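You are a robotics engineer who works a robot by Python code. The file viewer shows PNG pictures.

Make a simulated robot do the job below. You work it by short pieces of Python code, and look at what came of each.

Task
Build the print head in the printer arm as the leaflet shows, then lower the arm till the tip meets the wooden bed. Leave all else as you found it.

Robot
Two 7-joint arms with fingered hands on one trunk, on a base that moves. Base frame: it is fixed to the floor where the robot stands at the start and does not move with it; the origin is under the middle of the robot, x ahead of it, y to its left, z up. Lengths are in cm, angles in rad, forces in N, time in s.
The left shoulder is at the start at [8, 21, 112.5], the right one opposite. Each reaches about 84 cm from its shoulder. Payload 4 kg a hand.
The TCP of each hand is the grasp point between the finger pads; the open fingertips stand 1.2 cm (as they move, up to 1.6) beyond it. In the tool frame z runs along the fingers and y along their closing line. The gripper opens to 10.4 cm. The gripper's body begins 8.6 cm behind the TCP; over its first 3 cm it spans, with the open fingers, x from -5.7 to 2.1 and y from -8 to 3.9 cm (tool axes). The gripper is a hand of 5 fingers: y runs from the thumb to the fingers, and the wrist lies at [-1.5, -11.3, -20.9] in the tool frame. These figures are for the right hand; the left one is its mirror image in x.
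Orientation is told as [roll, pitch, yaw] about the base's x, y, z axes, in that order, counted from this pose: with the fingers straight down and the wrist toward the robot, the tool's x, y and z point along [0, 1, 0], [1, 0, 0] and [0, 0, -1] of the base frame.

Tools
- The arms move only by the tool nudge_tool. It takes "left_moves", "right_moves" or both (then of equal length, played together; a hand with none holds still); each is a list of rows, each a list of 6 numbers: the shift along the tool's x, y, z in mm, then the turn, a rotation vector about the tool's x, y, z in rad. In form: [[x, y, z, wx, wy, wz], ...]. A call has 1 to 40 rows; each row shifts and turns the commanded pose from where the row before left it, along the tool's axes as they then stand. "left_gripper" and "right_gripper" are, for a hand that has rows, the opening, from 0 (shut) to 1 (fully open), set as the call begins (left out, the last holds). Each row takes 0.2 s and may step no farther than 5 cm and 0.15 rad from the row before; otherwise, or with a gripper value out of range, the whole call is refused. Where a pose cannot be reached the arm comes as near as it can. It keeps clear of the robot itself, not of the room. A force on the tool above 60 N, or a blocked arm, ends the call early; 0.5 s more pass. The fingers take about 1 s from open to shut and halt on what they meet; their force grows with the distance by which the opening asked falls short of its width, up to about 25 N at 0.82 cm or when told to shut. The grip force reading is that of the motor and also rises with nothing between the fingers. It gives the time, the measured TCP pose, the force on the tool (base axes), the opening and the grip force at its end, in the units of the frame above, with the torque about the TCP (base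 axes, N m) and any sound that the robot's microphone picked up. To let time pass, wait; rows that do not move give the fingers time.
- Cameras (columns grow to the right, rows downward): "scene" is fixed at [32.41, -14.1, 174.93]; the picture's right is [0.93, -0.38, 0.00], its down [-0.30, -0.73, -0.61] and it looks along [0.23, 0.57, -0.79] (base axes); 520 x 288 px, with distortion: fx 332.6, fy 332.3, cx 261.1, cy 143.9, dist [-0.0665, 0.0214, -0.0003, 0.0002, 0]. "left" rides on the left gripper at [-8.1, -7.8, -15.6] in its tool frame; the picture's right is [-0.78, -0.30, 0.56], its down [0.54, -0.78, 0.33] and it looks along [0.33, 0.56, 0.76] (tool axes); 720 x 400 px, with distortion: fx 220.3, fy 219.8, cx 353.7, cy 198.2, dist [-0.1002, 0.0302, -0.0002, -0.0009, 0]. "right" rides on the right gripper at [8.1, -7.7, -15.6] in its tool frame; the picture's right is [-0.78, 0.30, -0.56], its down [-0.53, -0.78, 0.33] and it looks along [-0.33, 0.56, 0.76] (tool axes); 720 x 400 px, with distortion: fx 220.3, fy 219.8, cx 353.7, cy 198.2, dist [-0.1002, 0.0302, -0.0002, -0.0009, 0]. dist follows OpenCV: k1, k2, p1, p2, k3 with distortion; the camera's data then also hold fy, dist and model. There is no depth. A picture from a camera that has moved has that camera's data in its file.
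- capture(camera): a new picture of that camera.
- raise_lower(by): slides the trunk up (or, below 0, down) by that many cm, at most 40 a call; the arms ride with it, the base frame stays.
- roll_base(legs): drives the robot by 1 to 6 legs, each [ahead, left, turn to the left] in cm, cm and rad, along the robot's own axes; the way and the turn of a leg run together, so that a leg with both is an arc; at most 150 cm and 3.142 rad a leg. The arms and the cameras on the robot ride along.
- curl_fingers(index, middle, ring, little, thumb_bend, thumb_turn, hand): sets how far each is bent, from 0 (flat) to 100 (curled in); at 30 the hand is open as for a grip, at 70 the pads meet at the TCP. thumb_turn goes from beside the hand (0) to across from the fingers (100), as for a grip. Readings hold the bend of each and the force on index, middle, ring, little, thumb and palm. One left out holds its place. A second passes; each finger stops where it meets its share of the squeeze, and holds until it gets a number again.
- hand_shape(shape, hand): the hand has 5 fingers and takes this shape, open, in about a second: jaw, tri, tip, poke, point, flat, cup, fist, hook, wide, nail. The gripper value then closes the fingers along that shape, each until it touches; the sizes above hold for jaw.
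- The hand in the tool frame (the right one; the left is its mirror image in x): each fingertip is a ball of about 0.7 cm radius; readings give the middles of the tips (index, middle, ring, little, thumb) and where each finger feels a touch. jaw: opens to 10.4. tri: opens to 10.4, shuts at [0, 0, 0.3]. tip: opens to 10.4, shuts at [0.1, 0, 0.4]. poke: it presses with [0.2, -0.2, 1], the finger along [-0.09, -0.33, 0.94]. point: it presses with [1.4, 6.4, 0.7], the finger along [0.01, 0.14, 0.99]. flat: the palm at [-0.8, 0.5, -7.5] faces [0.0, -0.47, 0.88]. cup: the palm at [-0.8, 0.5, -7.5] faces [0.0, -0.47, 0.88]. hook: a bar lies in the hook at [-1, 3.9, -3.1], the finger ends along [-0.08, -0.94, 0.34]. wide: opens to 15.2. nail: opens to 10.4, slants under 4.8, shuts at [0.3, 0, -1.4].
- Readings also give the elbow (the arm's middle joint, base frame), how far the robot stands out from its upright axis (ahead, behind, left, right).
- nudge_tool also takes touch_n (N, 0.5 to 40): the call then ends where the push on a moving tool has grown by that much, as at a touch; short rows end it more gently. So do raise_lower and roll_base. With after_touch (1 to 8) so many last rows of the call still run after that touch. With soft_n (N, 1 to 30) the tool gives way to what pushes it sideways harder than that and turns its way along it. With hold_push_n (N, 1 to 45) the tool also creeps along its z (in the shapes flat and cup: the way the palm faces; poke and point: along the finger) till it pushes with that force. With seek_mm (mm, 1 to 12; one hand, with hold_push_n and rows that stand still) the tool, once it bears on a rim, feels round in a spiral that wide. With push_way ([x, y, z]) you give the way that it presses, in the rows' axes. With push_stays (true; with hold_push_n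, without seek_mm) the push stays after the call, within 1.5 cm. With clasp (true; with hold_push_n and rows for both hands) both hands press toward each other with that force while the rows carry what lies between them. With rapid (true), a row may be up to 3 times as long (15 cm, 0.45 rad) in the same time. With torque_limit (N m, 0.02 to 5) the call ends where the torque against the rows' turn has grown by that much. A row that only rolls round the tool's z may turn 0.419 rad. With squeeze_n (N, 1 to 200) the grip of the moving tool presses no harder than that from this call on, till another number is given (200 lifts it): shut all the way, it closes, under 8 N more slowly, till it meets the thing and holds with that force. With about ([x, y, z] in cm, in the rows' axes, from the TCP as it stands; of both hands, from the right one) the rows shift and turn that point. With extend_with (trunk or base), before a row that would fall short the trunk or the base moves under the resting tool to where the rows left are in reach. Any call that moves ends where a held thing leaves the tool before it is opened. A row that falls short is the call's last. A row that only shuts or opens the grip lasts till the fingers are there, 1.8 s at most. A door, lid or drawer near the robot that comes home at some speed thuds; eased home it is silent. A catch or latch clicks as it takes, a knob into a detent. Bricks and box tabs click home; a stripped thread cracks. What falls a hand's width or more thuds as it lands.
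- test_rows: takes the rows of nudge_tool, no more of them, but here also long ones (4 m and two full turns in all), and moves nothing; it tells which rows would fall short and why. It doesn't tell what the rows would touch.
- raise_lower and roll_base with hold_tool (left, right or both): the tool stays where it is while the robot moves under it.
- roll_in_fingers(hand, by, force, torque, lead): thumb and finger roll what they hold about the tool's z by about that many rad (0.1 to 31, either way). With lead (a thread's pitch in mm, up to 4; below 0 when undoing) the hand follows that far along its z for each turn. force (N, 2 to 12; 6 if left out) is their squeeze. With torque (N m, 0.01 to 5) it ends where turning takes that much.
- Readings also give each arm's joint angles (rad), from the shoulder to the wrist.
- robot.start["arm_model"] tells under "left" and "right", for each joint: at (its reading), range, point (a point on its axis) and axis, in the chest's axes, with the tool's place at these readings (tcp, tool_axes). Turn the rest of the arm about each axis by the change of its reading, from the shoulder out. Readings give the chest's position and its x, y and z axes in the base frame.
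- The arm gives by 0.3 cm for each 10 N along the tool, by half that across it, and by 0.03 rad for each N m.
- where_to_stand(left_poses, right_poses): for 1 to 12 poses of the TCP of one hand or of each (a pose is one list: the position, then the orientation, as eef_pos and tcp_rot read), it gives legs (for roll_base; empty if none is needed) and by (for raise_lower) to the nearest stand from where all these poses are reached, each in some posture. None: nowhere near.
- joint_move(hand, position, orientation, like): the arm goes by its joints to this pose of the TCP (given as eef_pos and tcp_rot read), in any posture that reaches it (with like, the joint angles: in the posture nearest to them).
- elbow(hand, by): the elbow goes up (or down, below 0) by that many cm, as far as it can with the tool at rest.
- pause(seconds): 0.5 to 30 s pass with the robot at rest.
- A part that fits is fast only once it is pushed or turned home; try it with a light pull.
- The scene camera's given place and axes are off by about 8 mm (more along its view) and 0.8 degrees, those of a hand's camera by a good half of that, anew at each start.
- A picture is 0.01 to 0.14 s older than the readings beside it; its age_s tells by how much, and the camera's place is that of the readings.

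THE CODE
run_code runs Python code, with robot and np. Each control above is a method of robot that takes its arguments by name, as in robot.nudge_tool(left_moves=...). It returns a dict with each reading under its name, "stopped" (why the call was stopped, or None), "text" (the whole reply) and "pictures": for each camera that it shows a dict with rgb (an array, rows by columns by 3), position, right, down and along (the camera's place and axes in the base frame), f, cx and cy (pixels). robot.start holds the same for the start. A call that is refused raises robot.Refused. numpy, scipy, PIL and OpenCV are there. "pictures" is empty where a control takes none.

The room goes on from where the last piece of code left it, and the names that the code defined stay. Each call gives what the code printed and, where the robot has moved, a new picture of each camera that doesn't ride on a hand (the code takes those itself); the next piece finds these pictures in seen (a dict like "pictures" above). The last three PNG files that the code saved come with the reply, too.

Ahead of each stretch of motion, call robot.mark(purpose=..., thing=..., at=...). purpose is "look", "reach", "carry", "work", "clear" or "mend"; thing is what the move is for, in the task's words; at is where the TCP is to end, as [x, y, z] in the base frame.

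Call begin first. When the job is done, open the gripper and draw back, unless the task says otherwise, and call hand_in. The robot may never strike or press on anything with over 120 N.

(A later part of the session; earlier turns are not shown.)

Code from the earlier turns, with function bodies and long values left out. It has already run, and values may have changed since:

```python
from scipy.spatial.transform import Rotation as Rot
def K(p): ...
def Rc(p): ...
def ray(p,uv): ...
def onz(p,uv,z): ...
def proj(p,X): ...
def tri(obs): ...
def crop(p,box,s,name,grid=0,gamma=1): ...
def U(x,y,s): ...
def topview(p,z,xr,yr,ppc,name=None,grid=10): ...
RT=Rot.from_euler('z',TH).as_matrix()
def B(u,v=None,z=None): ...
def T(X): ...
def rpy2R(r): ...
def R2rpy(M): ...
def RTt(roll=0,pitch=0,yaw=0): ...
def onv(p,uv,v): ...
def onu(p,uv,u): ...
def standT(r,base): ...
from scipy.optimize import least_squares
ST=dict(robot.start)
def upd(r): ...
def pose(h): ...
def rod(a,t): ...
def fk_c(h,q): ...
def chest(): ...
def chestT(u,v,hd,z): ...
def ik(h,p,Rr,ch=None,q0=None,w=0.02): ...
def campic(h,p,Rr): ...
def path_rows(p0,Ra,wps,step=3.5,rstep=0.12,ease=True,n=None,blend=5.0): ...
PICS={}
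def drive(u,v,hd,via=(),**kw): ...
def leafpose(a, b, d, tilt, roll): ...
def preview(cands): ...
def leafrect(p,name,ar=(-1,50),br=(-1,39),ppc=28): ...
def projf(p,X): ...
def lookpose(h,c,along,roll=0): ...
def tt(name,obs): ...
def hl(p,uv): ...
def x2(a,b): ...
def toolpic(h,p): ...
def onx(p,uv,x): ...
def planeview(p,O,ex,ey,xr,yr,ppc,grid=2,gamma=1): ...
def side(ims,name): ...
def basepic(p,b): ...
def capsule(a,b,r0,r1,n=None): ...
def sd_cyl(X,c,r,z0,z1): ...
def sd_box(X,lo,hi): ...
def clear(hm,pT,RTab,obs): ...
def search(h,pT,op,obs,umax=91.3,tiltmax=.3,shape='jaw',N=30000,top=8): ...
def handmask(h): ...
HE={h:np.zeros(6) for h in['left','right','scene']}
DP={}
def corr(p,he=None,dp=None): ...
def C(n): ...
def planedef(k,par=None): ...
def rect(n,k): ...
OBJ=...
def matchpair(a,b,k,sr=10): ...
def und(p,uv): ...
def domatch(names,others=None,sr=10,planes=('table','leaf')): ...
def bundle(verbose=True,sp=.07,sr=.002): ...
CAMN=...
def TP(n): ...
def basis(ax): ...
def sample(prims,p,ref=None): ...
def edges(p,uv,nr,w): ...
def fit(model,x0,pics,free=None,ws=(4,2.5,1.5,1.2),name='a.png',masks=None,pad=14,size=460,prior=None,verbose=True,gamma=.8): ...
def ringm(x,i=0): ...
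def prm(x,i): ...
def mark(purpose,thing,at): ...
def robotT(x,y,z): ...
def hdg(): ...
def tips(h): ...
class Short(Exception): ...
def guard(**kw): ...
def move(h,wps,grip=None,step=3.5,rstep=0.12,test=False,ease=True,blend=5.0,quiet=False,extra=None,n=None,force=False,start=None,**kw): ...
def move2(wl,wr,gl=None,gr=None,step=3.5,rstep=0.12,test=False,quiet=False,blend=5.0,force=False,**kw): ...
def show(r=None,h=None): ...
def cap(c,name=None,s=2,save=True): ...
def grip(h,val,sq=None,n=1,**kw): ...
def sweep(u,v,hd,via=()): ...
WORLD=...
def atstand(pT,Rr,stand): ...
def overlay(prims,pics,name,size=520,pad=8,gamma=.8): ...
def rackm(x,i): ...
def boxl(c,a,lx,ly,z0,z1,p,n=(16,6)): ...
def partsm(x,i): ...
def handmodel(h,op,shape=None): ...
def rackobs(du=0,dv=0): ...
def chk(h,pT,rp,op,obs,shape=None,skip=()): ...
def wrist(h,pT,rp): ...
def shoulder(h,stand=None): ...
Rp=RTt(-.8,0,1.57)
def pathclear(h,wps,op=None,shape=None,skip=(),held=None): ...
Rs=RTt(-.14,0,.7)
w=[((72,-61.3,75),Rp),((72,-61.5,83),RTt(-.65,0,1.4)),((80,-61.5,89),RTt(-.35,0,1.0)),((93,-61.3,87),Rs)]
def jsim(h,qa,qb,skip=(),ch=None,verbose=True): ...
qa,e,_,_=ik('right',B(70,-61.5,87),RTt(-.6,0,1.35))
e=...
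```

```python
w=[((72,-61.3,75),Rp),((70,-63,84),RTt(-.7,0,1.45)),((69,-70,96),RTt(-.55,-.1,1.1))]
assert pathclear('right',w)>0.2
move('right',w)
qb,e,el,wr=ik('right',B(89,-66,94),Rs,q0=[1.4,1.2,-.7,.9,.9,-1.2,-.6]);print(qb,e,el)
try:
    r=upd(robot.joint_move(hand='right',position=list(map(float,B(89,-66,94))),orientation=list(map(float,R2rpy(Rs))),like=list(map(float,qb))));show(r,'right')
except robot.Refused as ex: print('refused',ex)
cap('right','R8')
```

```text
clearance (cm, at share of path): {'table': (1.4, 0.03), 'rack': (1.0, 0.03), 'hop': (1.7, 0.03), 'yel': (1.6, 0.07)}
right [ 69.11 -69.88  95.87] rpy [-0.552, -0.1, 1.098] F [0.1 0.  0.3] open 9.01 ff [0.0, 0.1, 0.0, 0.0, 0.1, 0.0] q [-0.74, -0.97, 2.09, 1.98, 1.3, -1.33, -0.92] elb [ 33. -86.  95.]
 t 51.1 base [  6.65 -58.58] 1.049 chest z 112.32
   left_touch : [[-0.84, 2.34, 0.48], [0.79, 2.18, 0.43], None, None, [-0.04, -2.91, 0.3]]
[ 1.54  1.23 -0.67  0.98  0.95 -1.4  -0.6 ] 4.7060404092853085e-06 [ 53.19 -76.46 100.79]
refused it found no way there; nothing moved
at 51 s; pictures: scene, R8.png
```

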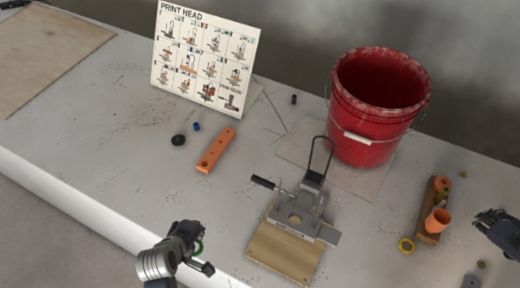

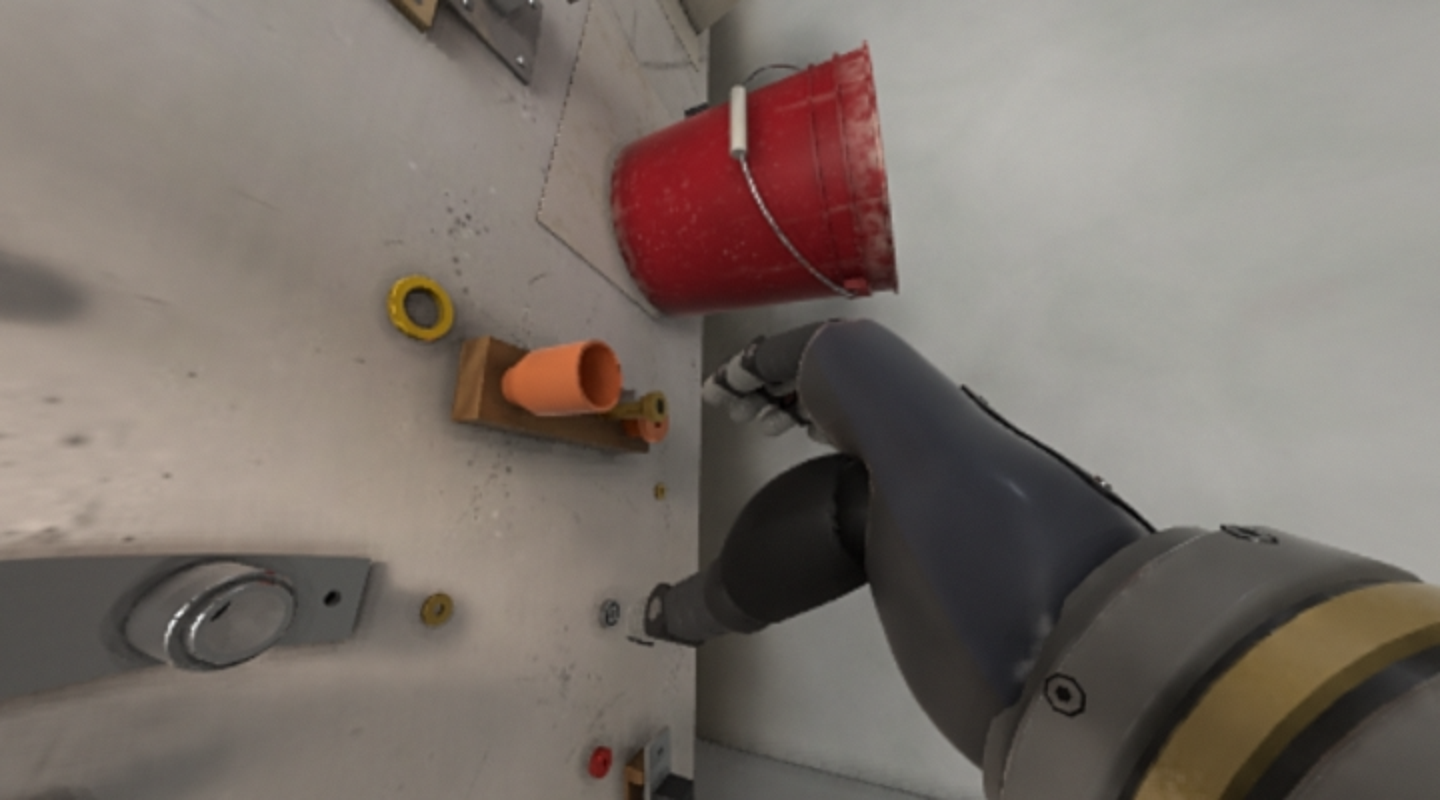

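```python
def dry(h,wps,step=6,rstep=.25):
    rows,_=path_rows(*pose(h),[(B(w[0]),w[1]) for w in wps],step,rstep,False,blend=0.01);t=robot.test_rows(**{h+'_moves':rows[:40]})['text'];return len(rows),t.split('\n')[0][:330]
for yw in [.6,.8]:
  Rs=RTt(-.14,0,yw)
  tail=[((88,-61.3,87),Rs),((96,-61.3,83),Rs),((96,-61.3,76.6),Rs),((96,-61.3,81),Rs),((95,-61.3,87),Rs)]
  print(yw,'direct',dry('right',tail,4))
for via in [(58,-58,88),(56,-52,86),(54,-60,86),(50,-55,88),(62,-45,90)]:
    Rs=RTt(-.14,0,.6);tail=[((80,-61.3,88),Rs),((96,-61.3,84),Rs),((96,-61.3,76.6),Rs),((96,-61.3,87),Rs)]
    print(via,dry('right',[(via,RTt(-.2,-.1,.6))]+tail,5))
```

```text
0.6 direct (13, 'right hand would fall short: row 9, 13 (row 9: joint 1, 2, 3 at its end (1 is at the shoulder); short by 2.2 cm and 0.0 rad; another posture of the arm reaches the last pose; with extend_with the robot looks for a place from which the rows are in reach)')
0.8 direct (13, 'right hand would fall short: row 8, 9, 13 (row 8: joint 2, 3 at its end (1 is at the shoulder); short by 1.8 cm and 0.0 rad; another posture of the arm reaches the last pose; with extend_with the robot looks for a place from which the rows are in reach)')
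(58, -58, 88) (15, 'right hand would fall short: row 12, 13, 14, 15 (row 12: joint 1, 2, 3 at its end (1 is at the shoulder); short by 2.1 cm and 0.0 rad; another posture of the arm reaches the last pose; with extend_with the robot looks for a place from which the rows are in reach)')
(56, -52, 86) (17, 'every row is in reach')
(54, -60, 86) (17, 'every row is in reach')
(50, -55, 88) (19, "right hand would fall short: row 4, 5, 14, 15, 19 (row 4: the arm would meet the robot's body; short by 2.1 cm and 0.052 rad; another posture of the arm reaches the last pose; with extend_with the robot looks for a place from which the rows are in reach)")
(62, -45, 90) (18, 'right hand would fall short: row 14, 17, 18 (row 14: joint 1, 2, 3 at its end (1 is at the shoulder); short by 0.6 cm and 0.0 rad; another posture of the arm reaches the last pose; with extend_with the robot looks for a place from which the rows are in reach)')
at 51 s; pictures: scene
```

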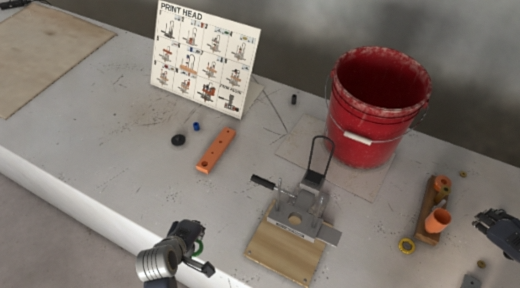

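```python
Rs=RTt(-.14,0,.65)
tail=[((96,-61.3,84),Rs),((96,-61.3,76.6),Rs),((96,-61.3,82),Rs),((95,-61.3,87),Rs)]
best=None
for via in [(55,-54,85.5),(54,-57,85.5),(53,-60,85.5),(53,-53,85),(52,-57,85)]:
    w=[(via,RTt(-.2,-.1,.6)),((75,-60,88.5),Rs),((92,-61.3,86.5),Rs)]
    rows,ps=path_rows(*pose('right'),[(B(a),b) for a,b in w]);r2,_=path_rows(*ps[-1],[(B(a),b) for a,b in tail],4,ease=False,blend=.01)
    t=robot.test_rows(right_moves=rows+r2)['text'].split('\n')[0][:120];print(via,len(rows),t)
    if 'every' in t and best is None: best=w
assert best and pathclear('right',best)>1
move('right',best)
upd(robot.hand_shape(shape='tri',hand='right'))
cap('right','R9');cap('scene','S4',save=False)
```

```text
(55, -54, 85.5) 20 every row is in reach
(54, -57, 85.5) 19 every row is in reach
(53, -60, 85.5) 19 every row is in reach
(53, -53, 85) 21 right hand would fall short: row 8 (row 8: the arm would meet the robot's body; short by 0.9 cm and 0.035 rad; another p
(52, -57, 85) 20 right hand would fall short: row 7 (row 7: the arm would meet the robot's body; short by 2.6 cm and 0.07 rad; another po
clearance (cm, at share of path): {}
right [ 91.95 -61.36  86.6 ] rpy [-0.136, 0.003, 0.65] F [-0.2  0.3 -0.1] open 9.01 ff [0.0, 0.1, 0.0, 0.0, 0.0, 0.0] q [-1.72, -1.16, 2.41, 0.84, 0.88, -1.18, -0.55] elb [ 54. -73.  99.]
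 t 55.7 base [  6.65 -58.58] 1.049 chest z 112.39
   left_touch : [[-0.8, 2.23, 0.38], [0.76, 2.3, 0.42], None, None, [-0.04, -3.01, 0.34]]
at 57 s; pictures: scene, R9.png
```

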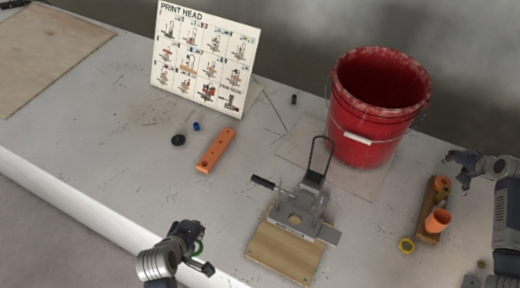

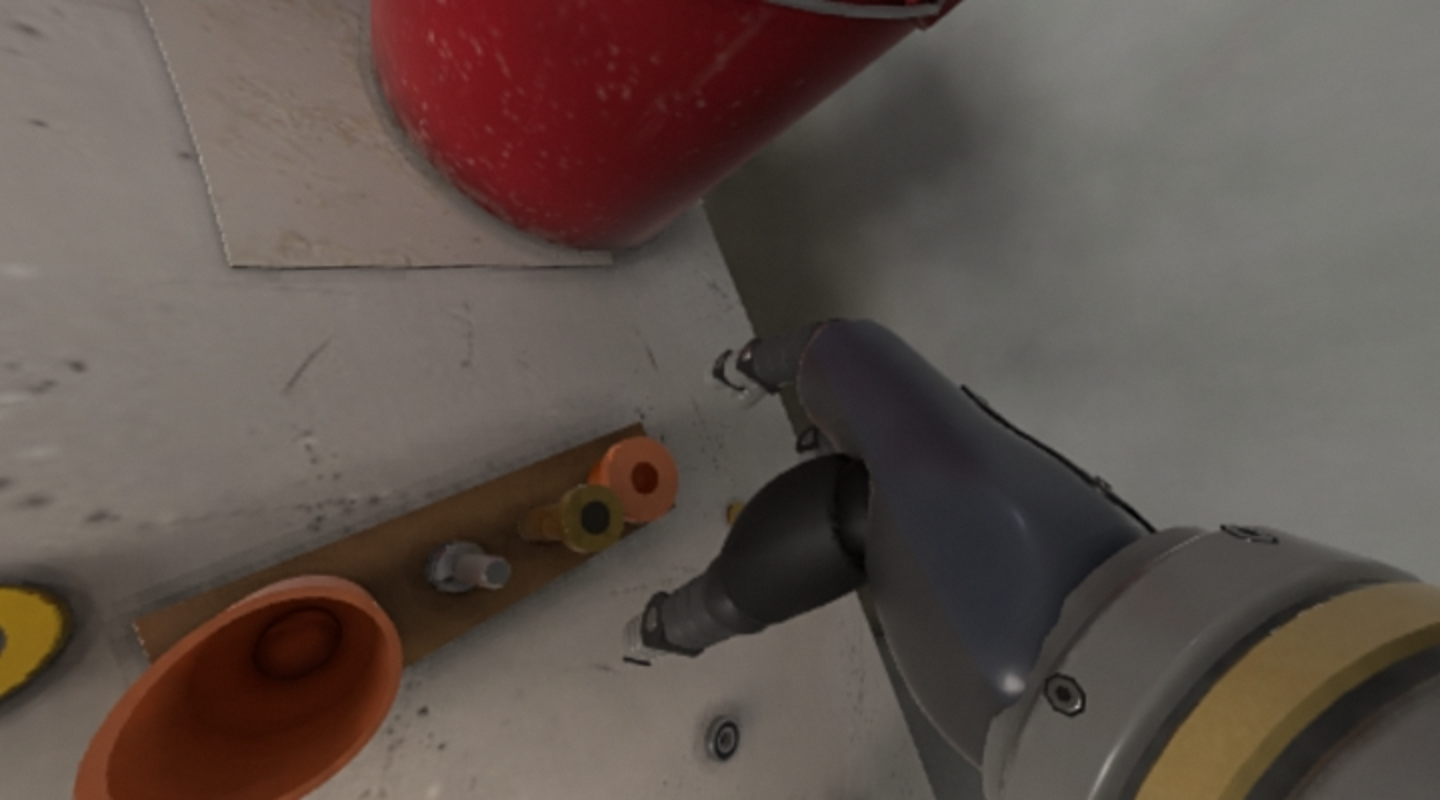

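```python
OBJ[5]=((75,-65,70),(116,-57,83))
domatch(['R8','R9']);bundle(verbose=False);print(HE['right'])
print(tri([(TP('R9'),U(645,477,2)),(TP('R8'),U(657,424,2)),(TP('S4'),(443,181))]),tri([(TP('R9'),U(594,514,2)),(TP('R8'),U(659,407,2)),(TP('S4'),(445.2,188.3))]),tri([(TP('R9'),U(496,573,2)),(TP('S4'),(443.3,200))]))
def slvm(x,i):
    c=(x['u'],x['v'],x['z']);n=(x['un'],x['vn'],x['zn'])
    return [('circ',c,x['r'],'far'),('circ',c,x['ri'],'full'),('circ',n,x['rn'],'far'),('circ',n,x['rni'],'full')]
SLV=fit(slvm,dict(u=96,v=-61.3,z=76.7,r=2.6,ri=.95,un=89.9,vn=-61.3,zn=80.8,rn=1.5,rni=.6),['R9','R8','S4'],ws=(3,2,1.5,1.2),name='a.png',size=500)
print(dry('right',[((96,-61.3,83),Rs),((96,-61.3,76.6),Rs),((96,-61.3,82),Rs),((95,-61.3,87),Rs)],2))
```

```text
[ 0.42 -0.26  0.78  0.   -0.    0.  ]
(array([ 96.51, -61.34,  76.32]), array([0.22, 0.36, 0.14])) (array([ 90.12, -61.03,  80.72]), array([0.14, 0.1 , 0.11])) (array([ 84.78, -60.94,  81.7 ]), array([0.1, 0.1]))
u 95.93±0.06, v -61.09±0.02, z 76.84±0.08, r 2.64±0.03, ri 0.98±0.02, un 89.84±0.03, vn -61.09±0.02, zn 80.99±0.05, rn 1.56±0.02, rni 0.75±0.01 | med 0.20 px
(12, 'right hand would fall short: row 2, 3, 12 (row 2: joint 2, 3 at its end (1 is at the shoulder); short by 1.0 cm and 0.0 rad; another posture of the arm reaches the last pose; with extend_with the robot looks for a place from which the rows are in reach)')
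at 57 s; pictures: scene, a.png
```

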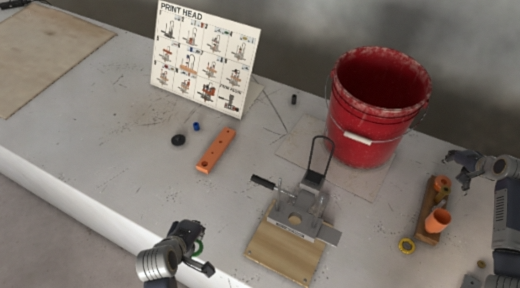

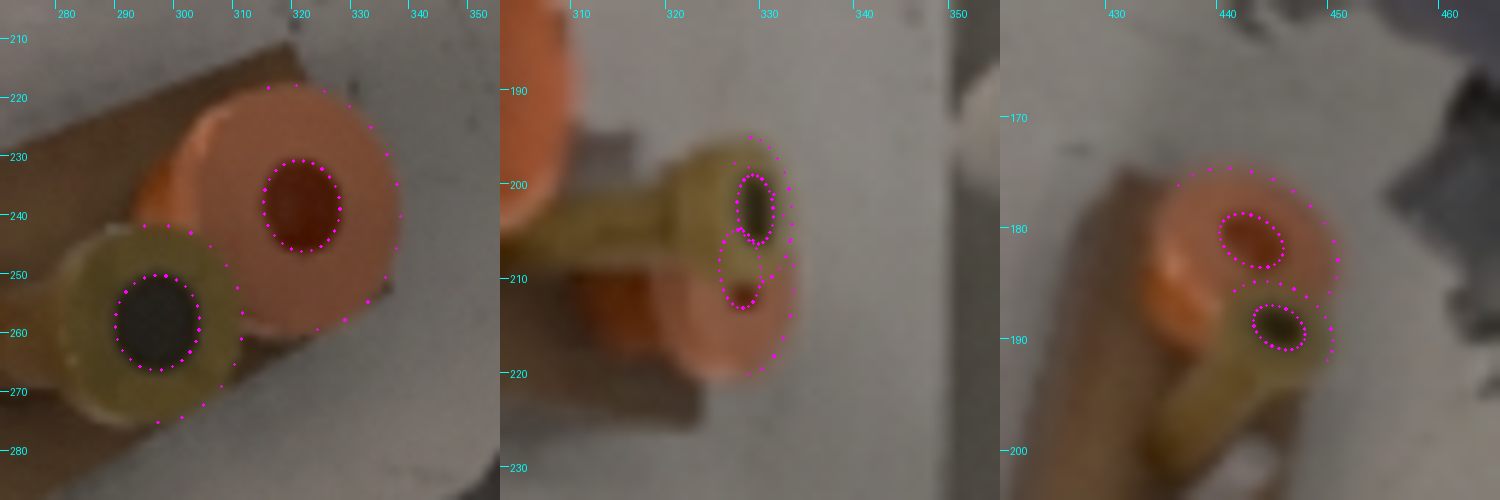

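```python
WORLD['slv']=('c',(95.93,-61.09),2.64,70,76.8);WORLD['noz']=('c',(89.84,-61.09),1.56,70,81);WORLD['aug']=('c',(84.55,-61.05),.6,70,81.9)
gs=np.array([95.93,-61.09,76.75])
for yw in [.65,.72]:
    Rs=RTt(-.14,0,yw)
    w=[((93.8,-61.1,83),Rs),((95.9,-61.1,79.3),Rs),(gs,Rs)]
    print(dry('right',w+[(gs+[0,0,3.5],Rs),(gs+[-1,7,5],Rs),((85,-50,88),Rs)],1.2));pathclear('right',w,op=6.6)
def slv2(x,i):
    c=np.array([SLV['u'],SLV['v'],SLV['z']]);return [('circ',c-[0,0,x['t']],SLV['r'],'near')]
crop(PICS['R6'],(340,290,420,360),8,'a.png',grid=10,gamma=.7)
R6=TP('R6');print(projf(R6,np.array([[110.68,-61.2-2.64,z] for z in[76.8,76.3,75.8,75.3,73.2]])))
```

```text
(29, 'right hand would fall short: row 6, 7, 17 (row 6: joint 1, 2, 3 at its end (1 is at the shoulder); short by 0.5 cm and 0.0 rad; another posture of the arm reaches the last pose; with extend_with the robot looks for a place from which the rows are in reach)')
clearance (cm, at share of path): {'noz': (0.4, 1.0), 'slv': (0.7, 1.0), 'rack': (2.3, 1.0)}
(29, 'right hand would fall short: row 5, 6, 7, 17 (row 5: joint 1, 2, 3 at its end (1 is at the shoulder); short by 0.8 cm and 0.0 rad; another posture of the arm reaches the last pose; with extend_with the robot looks for a place from which the rows are in reach)')
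clearance (cm, at share of path): {'noz': (0.6, 1.0), 'slv': (0.7, 1.0), 'rack': (2.3, 1.0)}
[[382.27 328.91]
 [379.33 328.02]
 [376.4  327.12]
 [373.5  326.23]
 [361.5  322.51]]
at 57 s; pictures: scene, a.png
```

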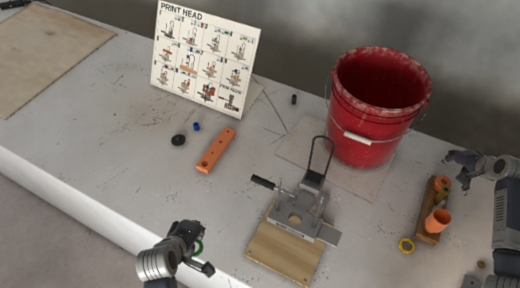

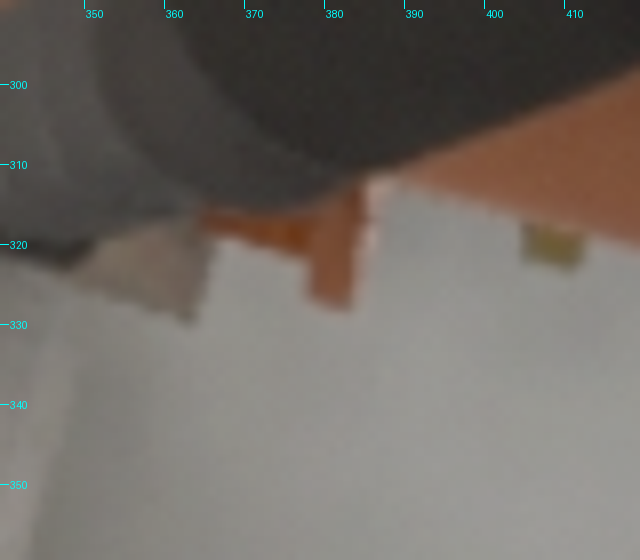

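```python
WORLD['beam']=('b',(60,-23.5,81),(68,-19,84))
for rp in [(-.2,-.03,.66),(-.22,-.035,.62),(-.24,-.04,.66)]:
    Rs=RTt(*rp)
    w=[((94.3,-61.1,83),Rs),((95.9,-61.1,79.3),Rs),(gs,Rs)]
    print(rp,dry('right',w+[(gs+[0,0,3.8],Rs),(gs+[-1,7,5],Rs),((85,-50,88),Rs)],1.2)[1][:130]);pathclear('right',w,op=6.6)
    print(chk('right',(56.9,-21.3,85.2),(rp[0],rp[1],0),6.2,WORLD,'tri'))
```

```text
(-0.2, -0.03, 0.66) right hand would fall short: row 18 (row 18: joint 1, 2 at its end (1 is at the shoulder); short by 1.3 cm and 0.0 rad; another po
clearance (cm, at share of path): {'noz': (0.0, 1.0), 'slv': (0.7, 1.0), 'rack': (2.4, 1.0)}
{'rodL': 1.5, 'rodR': 1.3, 'arm': 0.2, 'beam': 0.0, 'lever': 1.9}
(-0.22, -0.035, 0.62) every row is in reach
clearance (cm, at share of path): {'noz': (-0.2, 1.0), 'slv': (0.7, 1.0), 'rack': (2.4, 1.0)}
{'rodL': 1.3, 'rodR': 1.3, 'arm': 0.2, 'beam': 0.1, 'lever': 1.9}
(-0.24, -0.04, 0.66) every row is in reach
clearance (cm, at share of path): {'noz': (-0.2, 1.0), 'slv': (0.7, 1.0), 'rack': (2.4, 1.0)}
{'rodL': 1.1, 'rodR': 1.4, 'arm': 0.3, 'beam': 0.1, 'lever': 1.9}
at 57 s; pictures: scene
```

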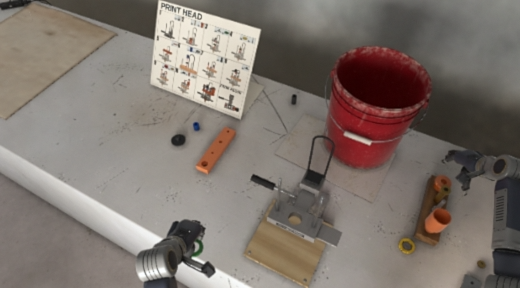

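```python
qn=np.array(ST['right_joint angles'])
for rp in [(-.14,-.02,.7),(-.14,-.02,.8)]:
    print(rp,chk('right',gs,rp,6.4,WORLD,'tri'))
    for st in [(6.65,-58.6,1.05),(7.6,-58.6,1.05),(7.6,-55,1.05),(7.6,-58.6,1.17),(7.6,-60,1.2),(7.6,-57,1.2)]:
        print('  ',st,[round(ik('right',B(gs+[du,0,dz]),RTt(*rp),chestT(*st,112.4),q0=qn)[1],2) for du,dz in[(0,0),(0,4),(0.7,0),(0.7,4),(1.4,0),(1.4,4)]])
```

```text
(-0.14, -0.02, 0.7) {'rack': 2.4, 'slv': 0.6, 'noz': 0.5}
   (6.65, -58.6, 1.05) [np.float64(1.04), np.float64(1.14), np.float64(1.53), np.float64(1.6), np.float64(2.02), np.float64(2.05)]
   (7.6, -58.6, 1.05) [np.float64(0.38), np.float64(0.53), np.float64(0.87), np.float64(0.98), np.float64(1.35), np.float64(1.43)]
   (7.6, -55, 1.05) [np.float64(0.52), np.float64(0.82), np.float64(0.98), np.float64(1.27), np.float64(1.45), np.float64(1.71)]
   (7.6, -58.6, 1.17) [np.float64(0.24), np.float64(0.55), np.float64(0.7), np.float64(1.0), np.float64(1.17), np.float64(1.45)]
   (7.6, -60, 1.2) [np.float64(0.16), np.float64(0.48), np.float64(0.63), np.float64(0.92), np.float64(1.09), np.float64(1.37)]
   (7.6, -57, 1.2) [np.float64(0.47), np.float64(0.77), np.float64(0.93), np.float64(1.22), np.float64(1.39), np.float64(1.66)]
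(-0.14, -0.02, 0.8) {'rack': 2.4, 'slv': 0.6, 'noz': 0.8}
   (6.65, -58.6, 1.05) [np.float64(1.47), np.float64(1.65), np.float64(1.96), np.float64(2.1), np.float64(2.45), np.float64(2.55)]
   (7.6, -58.6, 1.05) [np.float64(0.82), np.float64(1.04), np.float64(1.3), np.float64(1.48), np.float64(1.78), np.float64(1.93)]
   (7.6, -55, 1.05) [np.float64(1.07), np.float64(1.36), np.float64(1.53), np.float64(1.8), np.float64(1.99), np.float64(2.25)]
   (7.6, -58.6, 1.17) [np.float64(0.79), np.float64(1.08), np.float64(1.25), np.float64(1.53), np.float64(1.71), np.float64(1.97)]
   (7.6, -60, 1.2) [np.float64(0.7), np.float64(1.0), np.float64(1.16), np.float64(1.44), np.float64(1.63), np.float64(1.89)]
   (7.6, -57, 1.2) [np.float64(1.04), np.float64(1.32), np.float64(1.49), np.float64(1.76), np.float64(1.95), np.float64(2.21)]
at 57 s; pictures: none, as the robot has not moved
```

```python
def cfg(h,q1,q2,q4,az,Rr,qinit):
    c,Cm=chest()
    def f(x):
        q=np.r_[q1,q2,x[0],q4,x[1:]];a,b,ps=fk_c(h,q);d=T(Cm@(ps[5]-ps[3]));return np.r_[np.arctan2(d[1],d[0])-az,Rot.from_matrix(Cm@b@Rr.T).as_rotvec()]
    s=least_squares(f,qinit);q=np.r_[q1,q2,s.x[0],q4,s.x[1:]];a,b,_=fk_c(h,q);return q,T(Cm@a+c),np.linalg.norm(s.fun)
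Rm=RTt(-.2,-.45,.5)
qm,pm,e=cfg('right',-1.6,-0.04,2.25,-.08,Rm,[2.4,.5,-1.5,-.5]);print(qm,pm,e)
qm2,pm2,e=cfg('right',1.0,0.12,2.15,-.08,Rm,[0,.5,-1.5,-.5]);print(qm2,pm2,e)
jsim('right',qn,qm);jsim('right',qm,qm2)
```

```text
[-1.6  -0.04  2.74  2.25  0.4  -1.23 -0.52] [ 68.   -57.22  89.6 ] 1.6489381707262382e-15
[ 1.    0.12  0.12  2.15  0.36 -1.21 -0.53] [ 70.9  -56.57  89.25] 8.703489468814149e-09
[[ 92. -61.  86.  54. -73.  99.]
 [ 90. -59.  85.  52. -73.  95.]
 [ 87. -56.  84.  49. -72.  92.]
 [ 84. -55.  83.  46. -71.  89.]
 [ 81. -54.  84.  43. -70.  87.]
 [ 78. -54.  85.  40. -68.  85.]
 [ 75. -55.  86.  36. -66.  83.]
 [ 72. -56.  88.  32. -64.  82.]
 [ 68. -57.  90.  28. -62.  82.]]
{'table': 7.0, 'slv': 7.6, 'noz': 3.7, 'aug': 0.6, 'hop': -0.5, 'hop2': 5.6}
[[ 68. -57.  90.  28. -62.  82.]
 [ 68. -57.  88.  28. -62.  82.]
 [ 67. -57.  87.  27. -62.  82.]
 [ 67. -56.  87.  27. -61.  82.]
 [ 68. -56.  87.  28. -61.  82.]
 [ 68. -55.  87.  28. -60.  82.]
 [ 69. -55.  88.  29. -60.  82.]
 [ 70. -56.  89.  30. -61.  82.]
 [ 71. -57.  89.  31. -62.  82.]]
{'table': 7.3}
at 57 s; pictures: none, as the robot has not moved
```

```python
w=[((84,-59,89),RTt(-.17,-.15,.6)),((68.8,-57.2,89.6),Rm)]
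assert pathclear('right',w)>1
mark("mend","right arm's posture for the sleeve",(68.8,-57.2,89.6))
move('right',w,grip=0.64)
r=upd(robot.elbow(hand='right',by=-20));show(r,'right')
qa=np.array(ST['right_joint angles']);jsim('right',qa,qm2)
```

```text
clearance (cm, at share of path): {}
right [ 68.86 -57.07  89.37] rpy [-0.197, -0.444, 0.498] F [-0.5 -0.2 -0.4] open 6.81 ff [0.1, 0.1, 0.1, 0.0, 0.0, 0.1] q [-0.86, -0.18, 1.93, 2.21, 0.42, -1.17, -0.37] elb [ 29. -67.  83.]
 t 59.6 base [  6.65 -58.58] 1.049 chest z 112.48
   left_touch : [[-0.78, 2.19, 0.39], [0.86, 2.37, 0.41], None, None, [0.02, -2.98, 0.24]]
right [ 68.86 -57.07  89.37] rpy [-0.197, -0.444, 0.498] F [-0.8  0.8 -0.2] open 6.81 ff [0.0, 0.0, 0.1, 0.0, 0.0, 0.0] q [-0.86, -0.18, 1.93, 2.21, 0.42, -1.17, -0.37] elb [ 29. -67.  83.]
 t 60.0 base [  6.65 -58.58] 1.049 chest z 112.48
   left_touch : [[-0.8, 2.19, 0.43], [0.82, 2.25, 0.46], None, None, [-0.03, -2.97, 0.31]]
   right hand out of reach, approached as far as the arm can : row 1
[[ 69. -57.  89.  29. -67.  83.]
 [ 68. -57.  87.  28. -66.  83.]
 [ 67. -57.  86.  27. -65.  83.]
 [ 67. -56.  86.  26. -64.  83.]
 [ 67. -56.  86.  27. -63.  82.]
 [ 68. -55.  86.  27. -62.  82.]
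 [ 69. -55.  87.  28. -61.  82.]
 [ 70. -56.  88.  30. -61.  82.]
 [ 71. -57.  89.  31. -62.  82.]]
{'table': 7.5, 'hop': 7.1}
at 60 s; pictures: scene
```

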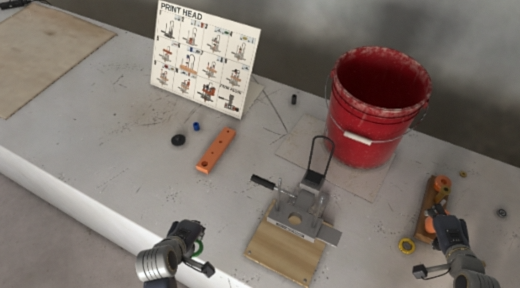

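```python
qb,e,el,wr=ik('right',B(72.5,-57,89.5),Rm,q0=qm2);print(qb,e,el);assert jsim('right',qa,qb,verbose=False)>3
try:
    r=upd(robot.joint_move(hand='right',position=list(map(float,B(72.5,-57,89.5))),orientation=list(map(float,R2rpy(Rm))),like=list(map(float,qb))));show(r,'right')
except robot.Refused as ex: print('refused',ex)
Rs=RTt(-.13,-.025,.75)
w=[((88,-60.5,87.5),Rs),((95,-61.1,84),Rs),((95.9,-61.1,80),Rs),(gs,Rs)]
print(dry('right',w+[(gs+[0,0,5],Rs),((94,-58,88),Rs)],2));pathclear('right',w)
```

```text
[ 1.01  0.18  0.12  2.09  0.37 -1.22 -0.54] 2.590852207741787e-06 [ 32.61 -61.78  82.57]
{'table': 7.1, 'hop': 6.9}
right [ 72.53 -56.97  89.54] rpy [-0.196, -0.449, 0.502] F [-0.2 -0.5 -0.5] open 6.81 ff [0.0, 0.0, 0.0, 0.1, 0.0, 0.0] q [0.99, 0.18, 0.16, 2.09, 0.38, -1.23, -0.55] elb [ 33. -61.  83.]
 t 63.7 base [  6.65 -58.58] 1.049 chest z 112.49
   left_touch : [[-0.85, 2.27, 0.42], [0.74, 2.24, 0.39], None, None, [-0.04, -3.01, 0.32]]
(22, 'every row is in reach')
clearance (cm, at share of path): {'noz': (0.7, 1.0), 'slv': (0.8, 1.0), 'rack': (2.4, 1.0)}
at 64 s; pictures: scene
```

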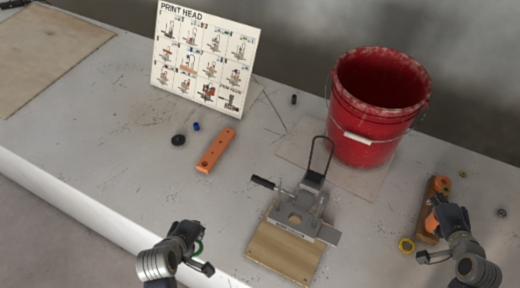

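```python
def tcp_for(pt,Rr,off=(0,-.2,.35)): return np.array(pt,float)-T(Rr@np.array(off,float))
gs=tcp_for((95.93,-61.09,76.6),Rs)
mark("reach","orange sleeve",gs)
w=[((86,-60.5,88),Rs),((95,-61,84.5),Rs),(gs+[0,0,2.8],Rs)]
assert pathclear('right',w)>.5
move('right',w)
cap('right','R10',save=False)
domatch(['R10']);bundle(verbose=False);print(DP.get('R10'))
SLV=fit(lambda x,i:slvm(x,i)[:2],SLV,['R9','R10'],free=['u','v','z','r','ri'],ws=(3,2,1.5,1.2),name='a.png',size=600,pad=50)
```

```text
clearance (cm, at share of path): {'noz': (1.4, 1.0), 'slv': (2.2, 1.0)}
right [ 96.02 -60.95  79.88] rpy [-0.132, -0.023, 0.743] F [0.  0.  0.5] open 6.81 ff [0.0, 0.0, 0.1, 0.1, 0.1, 0.1] q [1.14, 1.22, 0.12, 0.31, 0.39, -1.03, -1.06] elb [ 56. -64. 100.]
 t 66.2 base [  6.65 -58.58] 1.049 chest z 112.56
   left_touch : [[-0.84, 2.2, 0.3], [0.75, 2.38, 0.39], None, None, [-0.07, -3.04, 0.35]]
[-0.05  0.08 -0.05  0.    0.   -0.  ]
u 95.85±0.27, v -61.15±0.06, z 76.96±0.40, r 2.64±0.06, ri 1.00±0.02 | med 0.17 px
at 66 s; pictures: scene, a.png
```

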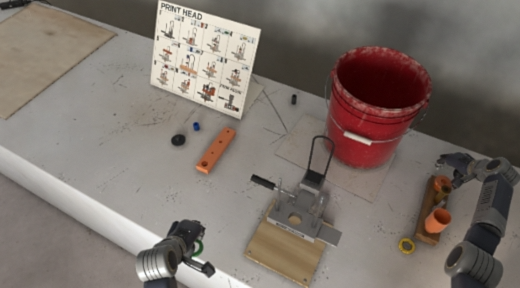

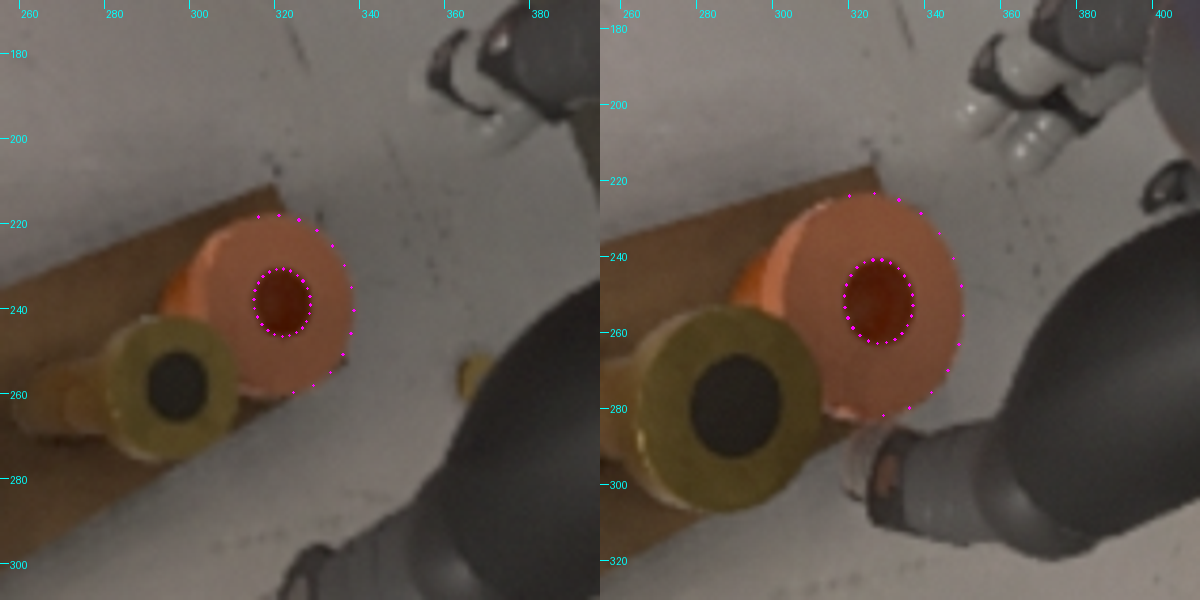

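```python
def recam():
    for h in['left','right']:
        ps=[p for p in PICS.values() if p['cam']==h]
        CAMN[h]=(np.mean([p['tool'][1].T@(p['position']-p['tool'][0]) for p in ps],0),Rot.from_matrix([p['tool'][1].T@Rc(p).T for p in ps]).mean().as_matrix())
recam();print(CAMN['left'][0],CAMN['right'][0])
def est(n):
    """best tool pose (table frame position, base-frame R) at picture n"""
    p=PICS[n];h=p['cam'];dp=DP.get(n,np.zeros(6));Rr=Rot.from_rotvec(dp[3:]).as_matrix()@Rc(p).T@CAMN[h][1].T
    Rr=Rot.from_matrix([Rr,p['tool'][1]]).mean().as_matrix();a=p['position']+dp[:3]-Rr@CAMN[h][0]
    return T(.6*a+.4*p['tool'][0]),Rr
def rel(h,d,Rr=None,frm=None,**kw):
    """shift by d (table frame; one vector or a list of offsets), from the pose as read"""
    p0,Ra=pose(h);ds=np.atleast_2d(np.array(d,float));Rn=None if Rr is None else (Ra@frm.T@Rr if frm is not None else Rr)
    return move(h,[(T(p0)+x,Rn) for x in ds],**kw)
def inhand(n):
    """camera of picture n in the tool frame"""
    p=PICS[n];h=p['cam'];he=HE[h];c,M=CAMN[h];d=dict(p);M2=M@Rot.from_rotvec(he[3:]).as_matrix();d.update(position=c+M@he[:3],right=M2[:,0],down=M2[:,1],along=M2[:,2]);return d
p,Rr=est('R10');print(p)
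gs=tcp_for((95.92,-61.12,76.6),Rs)
rel('right',gs-p,step=1.0,touch_n=4)
grip('right',0.0,sq=14)
cap('right','R11',save=False)
mark("carry","orange sleeve",(56.9,-21.3,85.3))
rel('right',[0,0,4],step=1.0,touch_n=10)
cap('right','R12',save=False)
side([crop(PICS[n],(250,170,420,340),3.5,'/tmp/x.jpg',gamma=.8) for n in['R11','R12']],'a.png')
```

```text
[ -8.15  -7.78 -15.49] [  8.22  -7.76 -15.6 ]
[ 96.05 -60.95  79.87]
right [ 95.93 -61.08  76.93] rpy [-0.134, -0.023, 0.743] F [-0.5 -0.6  0.3] open 6.81 ff [0.1, 0.0, 0.0, 0.1, 0.0, 0.0] q [1.14, 1.22, 0.13, 0.21, 0.4, -0.94, -1.12] elb [ 56. -65. 100.]
 t 68.7 base [  6.65 -58.58] 1.049 chest z 112.56
   left_touch : [[-0.78, 2.26, 0.36], [0.83, 2.26, 0.48], None, None, [-0.05, -2.9, 0.29]]
right [ 95.92 -61.07  76.91] rpy [-0.134, -0.023, 0.743] F [-1.2 -0.4 -0.3] open 4.72 ff [2.3, 2.3, 0.1, 0.1, 4.8, 0.1] q [1.14, 1.22, 0.13, 0.21, 0.4, -0.94, -1.12] elb [ 56. -65. 100.]
 t 70.0 base [  6.65 -58.58] 1.049 chest z 112.55
   left_mean force : [0.07, -0.06, -0.29]
   left_touch : [[-0.8, 2.29, 0.41], [0.8, 2.31, 0.39], None, None, [-0.09, -2.91, 0.26]]
   right_mean force : [0.28, 0.29, 0.06]
   right_touch : [[0.86, 2.31, 0.38], [-0.61, 2.39, 0.25], None, None, [0.05, -2.79, 0.3]]
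   tips [[0.87, 2.88, 0.37], [-0.94, 2.88, 0.37], [-2.54, -0.75, -5.6], [-3.67, -0.82, -6.15], [0.02, -3.33, 0.28]]
right [ 95.98 -61.22  80.9 ] rpy [-0.134, -0.023, 0.741] F [ 0.3 -0.6 -0.3] open 4.52 ff [6.7, 6.8, 0.1, 0.1, 13.7, 0.0] q [1.14, 1.21, 0.12, 0.35, 0.38, -1.06, -1.05] elb [ 57. -64. 100.]
 t 72.1 base [  6.65 -58.58] 1.049 chest z 112.56
   left_touch : [[-0.84, 2.39, 0.42], [0.8, 2.3, 0.35], None, None, [0.05, -2.94, 0.32]]
   right_touch : [[0.84, 2.43, 0.42], [-0.56, 2.41, 0.26], None, None, [0.09, -2.79, 0.34]]
at 72 s; pictures: scene, a.png
```

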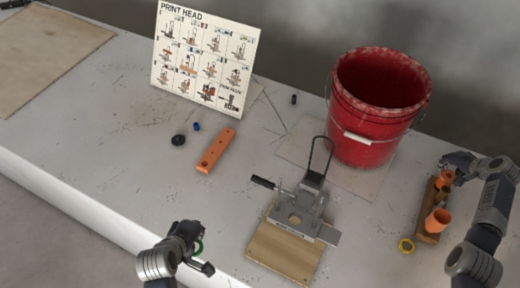

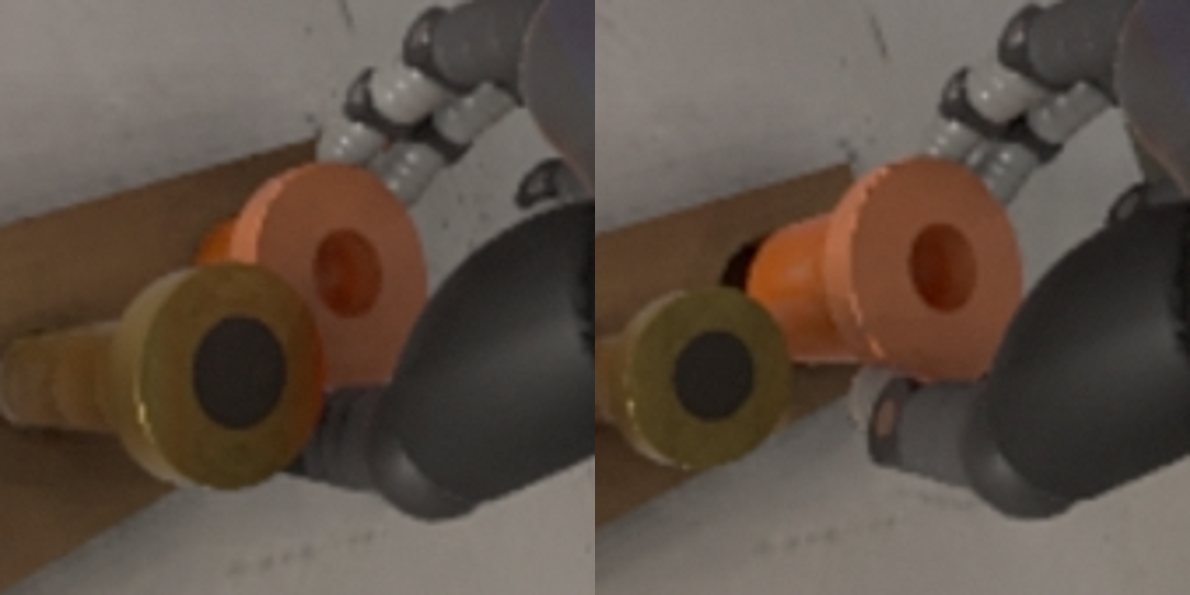

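```python
def seeat(h,pT,Rr,pts_):
    c,M=CAMN[h];M=Rr@M;d=dict(PICS['L0' if h=='left' else 'R0']);d.update(position=T(B(pT)+Rr@c),right=T(M[:,0]),down=T(M[:,1]),along=T(M[:,2]));return d['position'].round(1),projf(d,np.array(pts_,float)).round().tolist()
HOLE=np.array([56.9,-21.3,83.9])
for pT,rp in [((44,4,88),(.09,-.4,.1)),((45,3,87),(.2,-.45,0)),((46,0,86),(.3,-.5,0))]:
    print(seeat('left',pT,RTt(*rp),[HOLE,HOLE+[0,0,8],HOLE+[0,-5.8,18],HOLE+[0,5.8,18]]),ik('left',B(pT),RTt(*rp))[:2])
WORLD.pop('slv')
Ri=RTt(-.13,-.025,0)
held=np.array([[0,-.2,z,2.3,0] for z in(1,2.5,4.5)])
wr=[((94,-59,88.5),Rs),((78,-50,93),RTt(-.13,-.025,.55)),((52,-38,94),RTt(-.13,-.025,.2)),((46.5,-25,94),Ri),((50,-21.3,93.5),Ri),((57.1,-21.3,93),Ri)]
pathclear('right',wr,held=held)
move2([((45,3,87),RTt(.2,-.45,0))],wr,test=True)
```

```text
(array([32.1, -6.8, 98.5]), [[594.0, 28.0], [589.0, -92.0], [-9.0, -9.0], [438.0, -184.0]]) (array([-0.05,  1.04, -0.2 ,  0.72,  0.91, -0.96, -0.95]), np.float64(3.8442855360503546e-05))
(array([32.1, -8.1, 95.8]), [[564.0, 13.0], [529.0, -91.0], [-9.0, -9.0], [371.0, -139.0]]) (array([-0.07,  0.97, -0.2 ,  0.77,  0.96, -0.89, -1.09]), np.float64(4.46368474456804e-05))
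(array([ 33.2, -12.4,  93.1]), [[539.0, 14.0], [478.0, -76.0], [-9.0, -9.0], [314.0, -92.0]]) (array([-0.07,  0.83, -0.31,  0.97,  0.89, -0.74, -0.99]), np.float64(3.9919354492422594e-05))
clearance (cm, at share of path): {'rack': (1.9, 0.01), 'noz': (1.4, 0.07), 'rodR': (0.4, 0.98), 'rodL': (2.1, 1.0), 'arm': (2.3, 1.0)}
25 every row is in reach
left fingertips at the last pose, as now bent (base frame): [[34.6, 32.8, 87.6], [33.4, 34.0, 87.9], [28.7, 30.3, 92.9], [27.8, 30.9, 93.6], [29.7, 29.8, 85.2]]
right fingertips at the last pose, as now bent (base frame): [[58.7, 23.4, 92.6], [59.8, 22.2, 92.8], [57.7, 19.2, 99.8], [58.4, 18.3, 100.4], [54.6, 18.7, 92.6]]
at 72 s; pictures: scene
```

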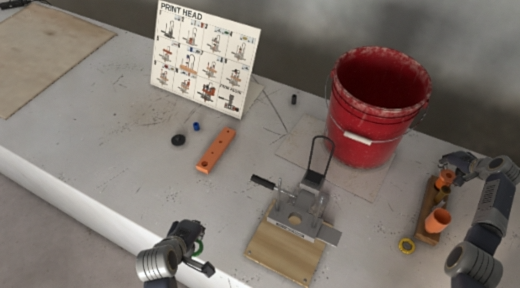

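```python
pl,Rl=lookpose('left',(31,-5,97),(1,-.12,-.22),0.15);pl=T(pl);print(pl,R2rpy(RT.T@Rl),seeat('left',pl,Rl,[HOLE,HOLE+[0,0,8],HOLE+[0,-5.8,18],HOLE+[0,5.8,18]]),ik('left',B(pl),Rl),chk('left',pl,Rl,5,WORLD))
wr=[((94,-59,88.5),Rs),((78,-50,93),RTt(-.13,-.025,.55)),((52,-38,94),RTt(-.13,-.025,.2)),((46.5,-24,94),Ri),((50,-20.6,93.5),Ri),((57.1,-20.9,92),Ri)]
assert pathclear('right',wr,held=held)>.6
move2([(pl,Rl)],wr)
cap('right','R13');cap('left','L9')
```

```text
[48.53 -6.52 89.61] [-0.7  -0.74  0.12] (array([30.9, -4.9, 97. ]), [[454.0, 233.0], [452.0, 176.0], [487.0, 93.0], [402.0, 101.0]]) (array([-0.13,  1.23,  0.08,  0.04,  1.52, -1.29, -1.38]), np.float64(1.2955572527724404), array([  9.89, -19.35, 100.63]), array([27.36,  4.1 , 93.66])) {}
clearance (cm, at share of path): {'rack': (1.9, 0.01), 'noz': (1.4, 0.07), 'rodR': (0.9, 0.98), 'rodL': (1.7, 1.0), 'arm': (1.3, 1.0), 'beam': (2.3, 1.0)}
Traceback (most recent call last):
  File "code52", line 5, in <module>
    move2([(pl,Rl)],wr)
    ~~~~~^^^^^^^^^^^^^^
  File "code22", line 22, in move2
    if not force: guard(left_moves=rows['left'],right_moves=rows['right'])
                  ~~~~~^^^^^^^^^^^^^^^^^^^^^^^^^^^^^^^^^^^^^^^^^^^^^^^^^^^
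  File "code22", line 5, in guard
    if 'fall short' in t: raise Short(t[:700])
                          ^^^^^^^^^^^^^^^^^^^^
Short: left hand would fall short: row 23, 24, 25 (row 23: joint 4 at its end (1 is at the shoulder); short by 0.5 cm and 0.035 rad; the last pose is in reach with the trunk moved by -10.0 cm; with extend_with the robot looks for a place from which the rows are in reach)
left fingertips at the last pose, as now bent (base frame): [[42.9, 27.3, 91.6], [42.4, 28.8, 90.7], [34.7, 28.8, 91.7], [33.9, 29.8, 91.4], [39.5, 24.9, 87.0]]
right fingertips at the last pose, as now bent (base frame): [[58.4, 23.7, 91.5], [59.5, 22.4, 91.7], [57.4, 19.5, 98.7], [58.1, 18.6, 99.3], [54.3, 19.0, 91.6]]
at 72 s; pictures: scene
```

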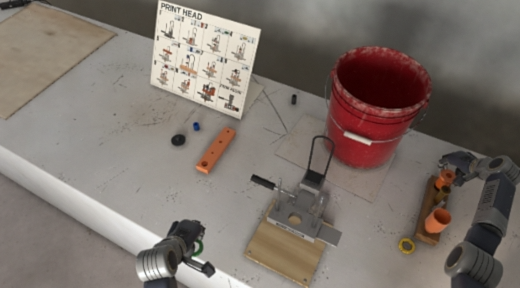

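```python
pl,Rl=lookpose('left',(28,-8.5,96),(1,.1,-.22),0.15);pl=T(pl);print(pl,R2rpy(RT.T@Rl),seeat('left',pl,Rl,[HOLE,HOLE+[0,0,8],HOLE+[0,-5.8,18],HOLE+[0,5.8,18]]),ik('left',B(pl),Rl)[:2])
move2([(pl,Rl)],wr)
cap('right','R13');cap('left','L9')
```

```text
[45.44 -6.18 88.61] [-0.7  -0.74  0.34] (array([27.9, -8.4, 96. ]), [[472.0, 224.0], [470.0, 166.0], [513.0, 79.0], [419.0, 92.0]]) (array([-0.16,  0.9 ,  0.2 ,  0.61,  1.4 , -1.2 , -1.14]), np.float64(5.7873643552520254e-05))
left [45.53 -6.14 88.44] rpy [-0.699, -0.735, 0.341] F [-0.8  0.7 -1. ] open 4.3 ff [7.2, 5.6, 0.1, 0.0, 12.1, 0.1] q [-0.13, 0.89, 0.08, 0.63, 1.48, -1.17, -1.11] elb [  6. -24.  92.]
right [ 56.98 -21.03  91.92] rpy [-0.128, -0.024, 0.005] F [ 0.2 -0.5 -0.5] open 4.49 ff [6.5, 6.5, 0.0, 0.0, 13.0, 0.0] q [-0.63, 1.09, 0.82, 1.33, -1.35, -1.59, 0.55] elb [ 25. -36.  97.]
 t 78.6 base [  6.65 -58.58] 1.049 chest z 112.45
   left_touch : [[-0.81, 2.31, 0.4], [0.71, 2.32, 0.45], None, None, [-0.04, -2.85, 0.3]]
   right_touch : [[0.92, 2.4, 0.43], [-0.64, 2.47, 0.27], None, None, [0.09, -2.68, 0.26]]
at 79 s; pictures: scene, R13.png, L9.png
```

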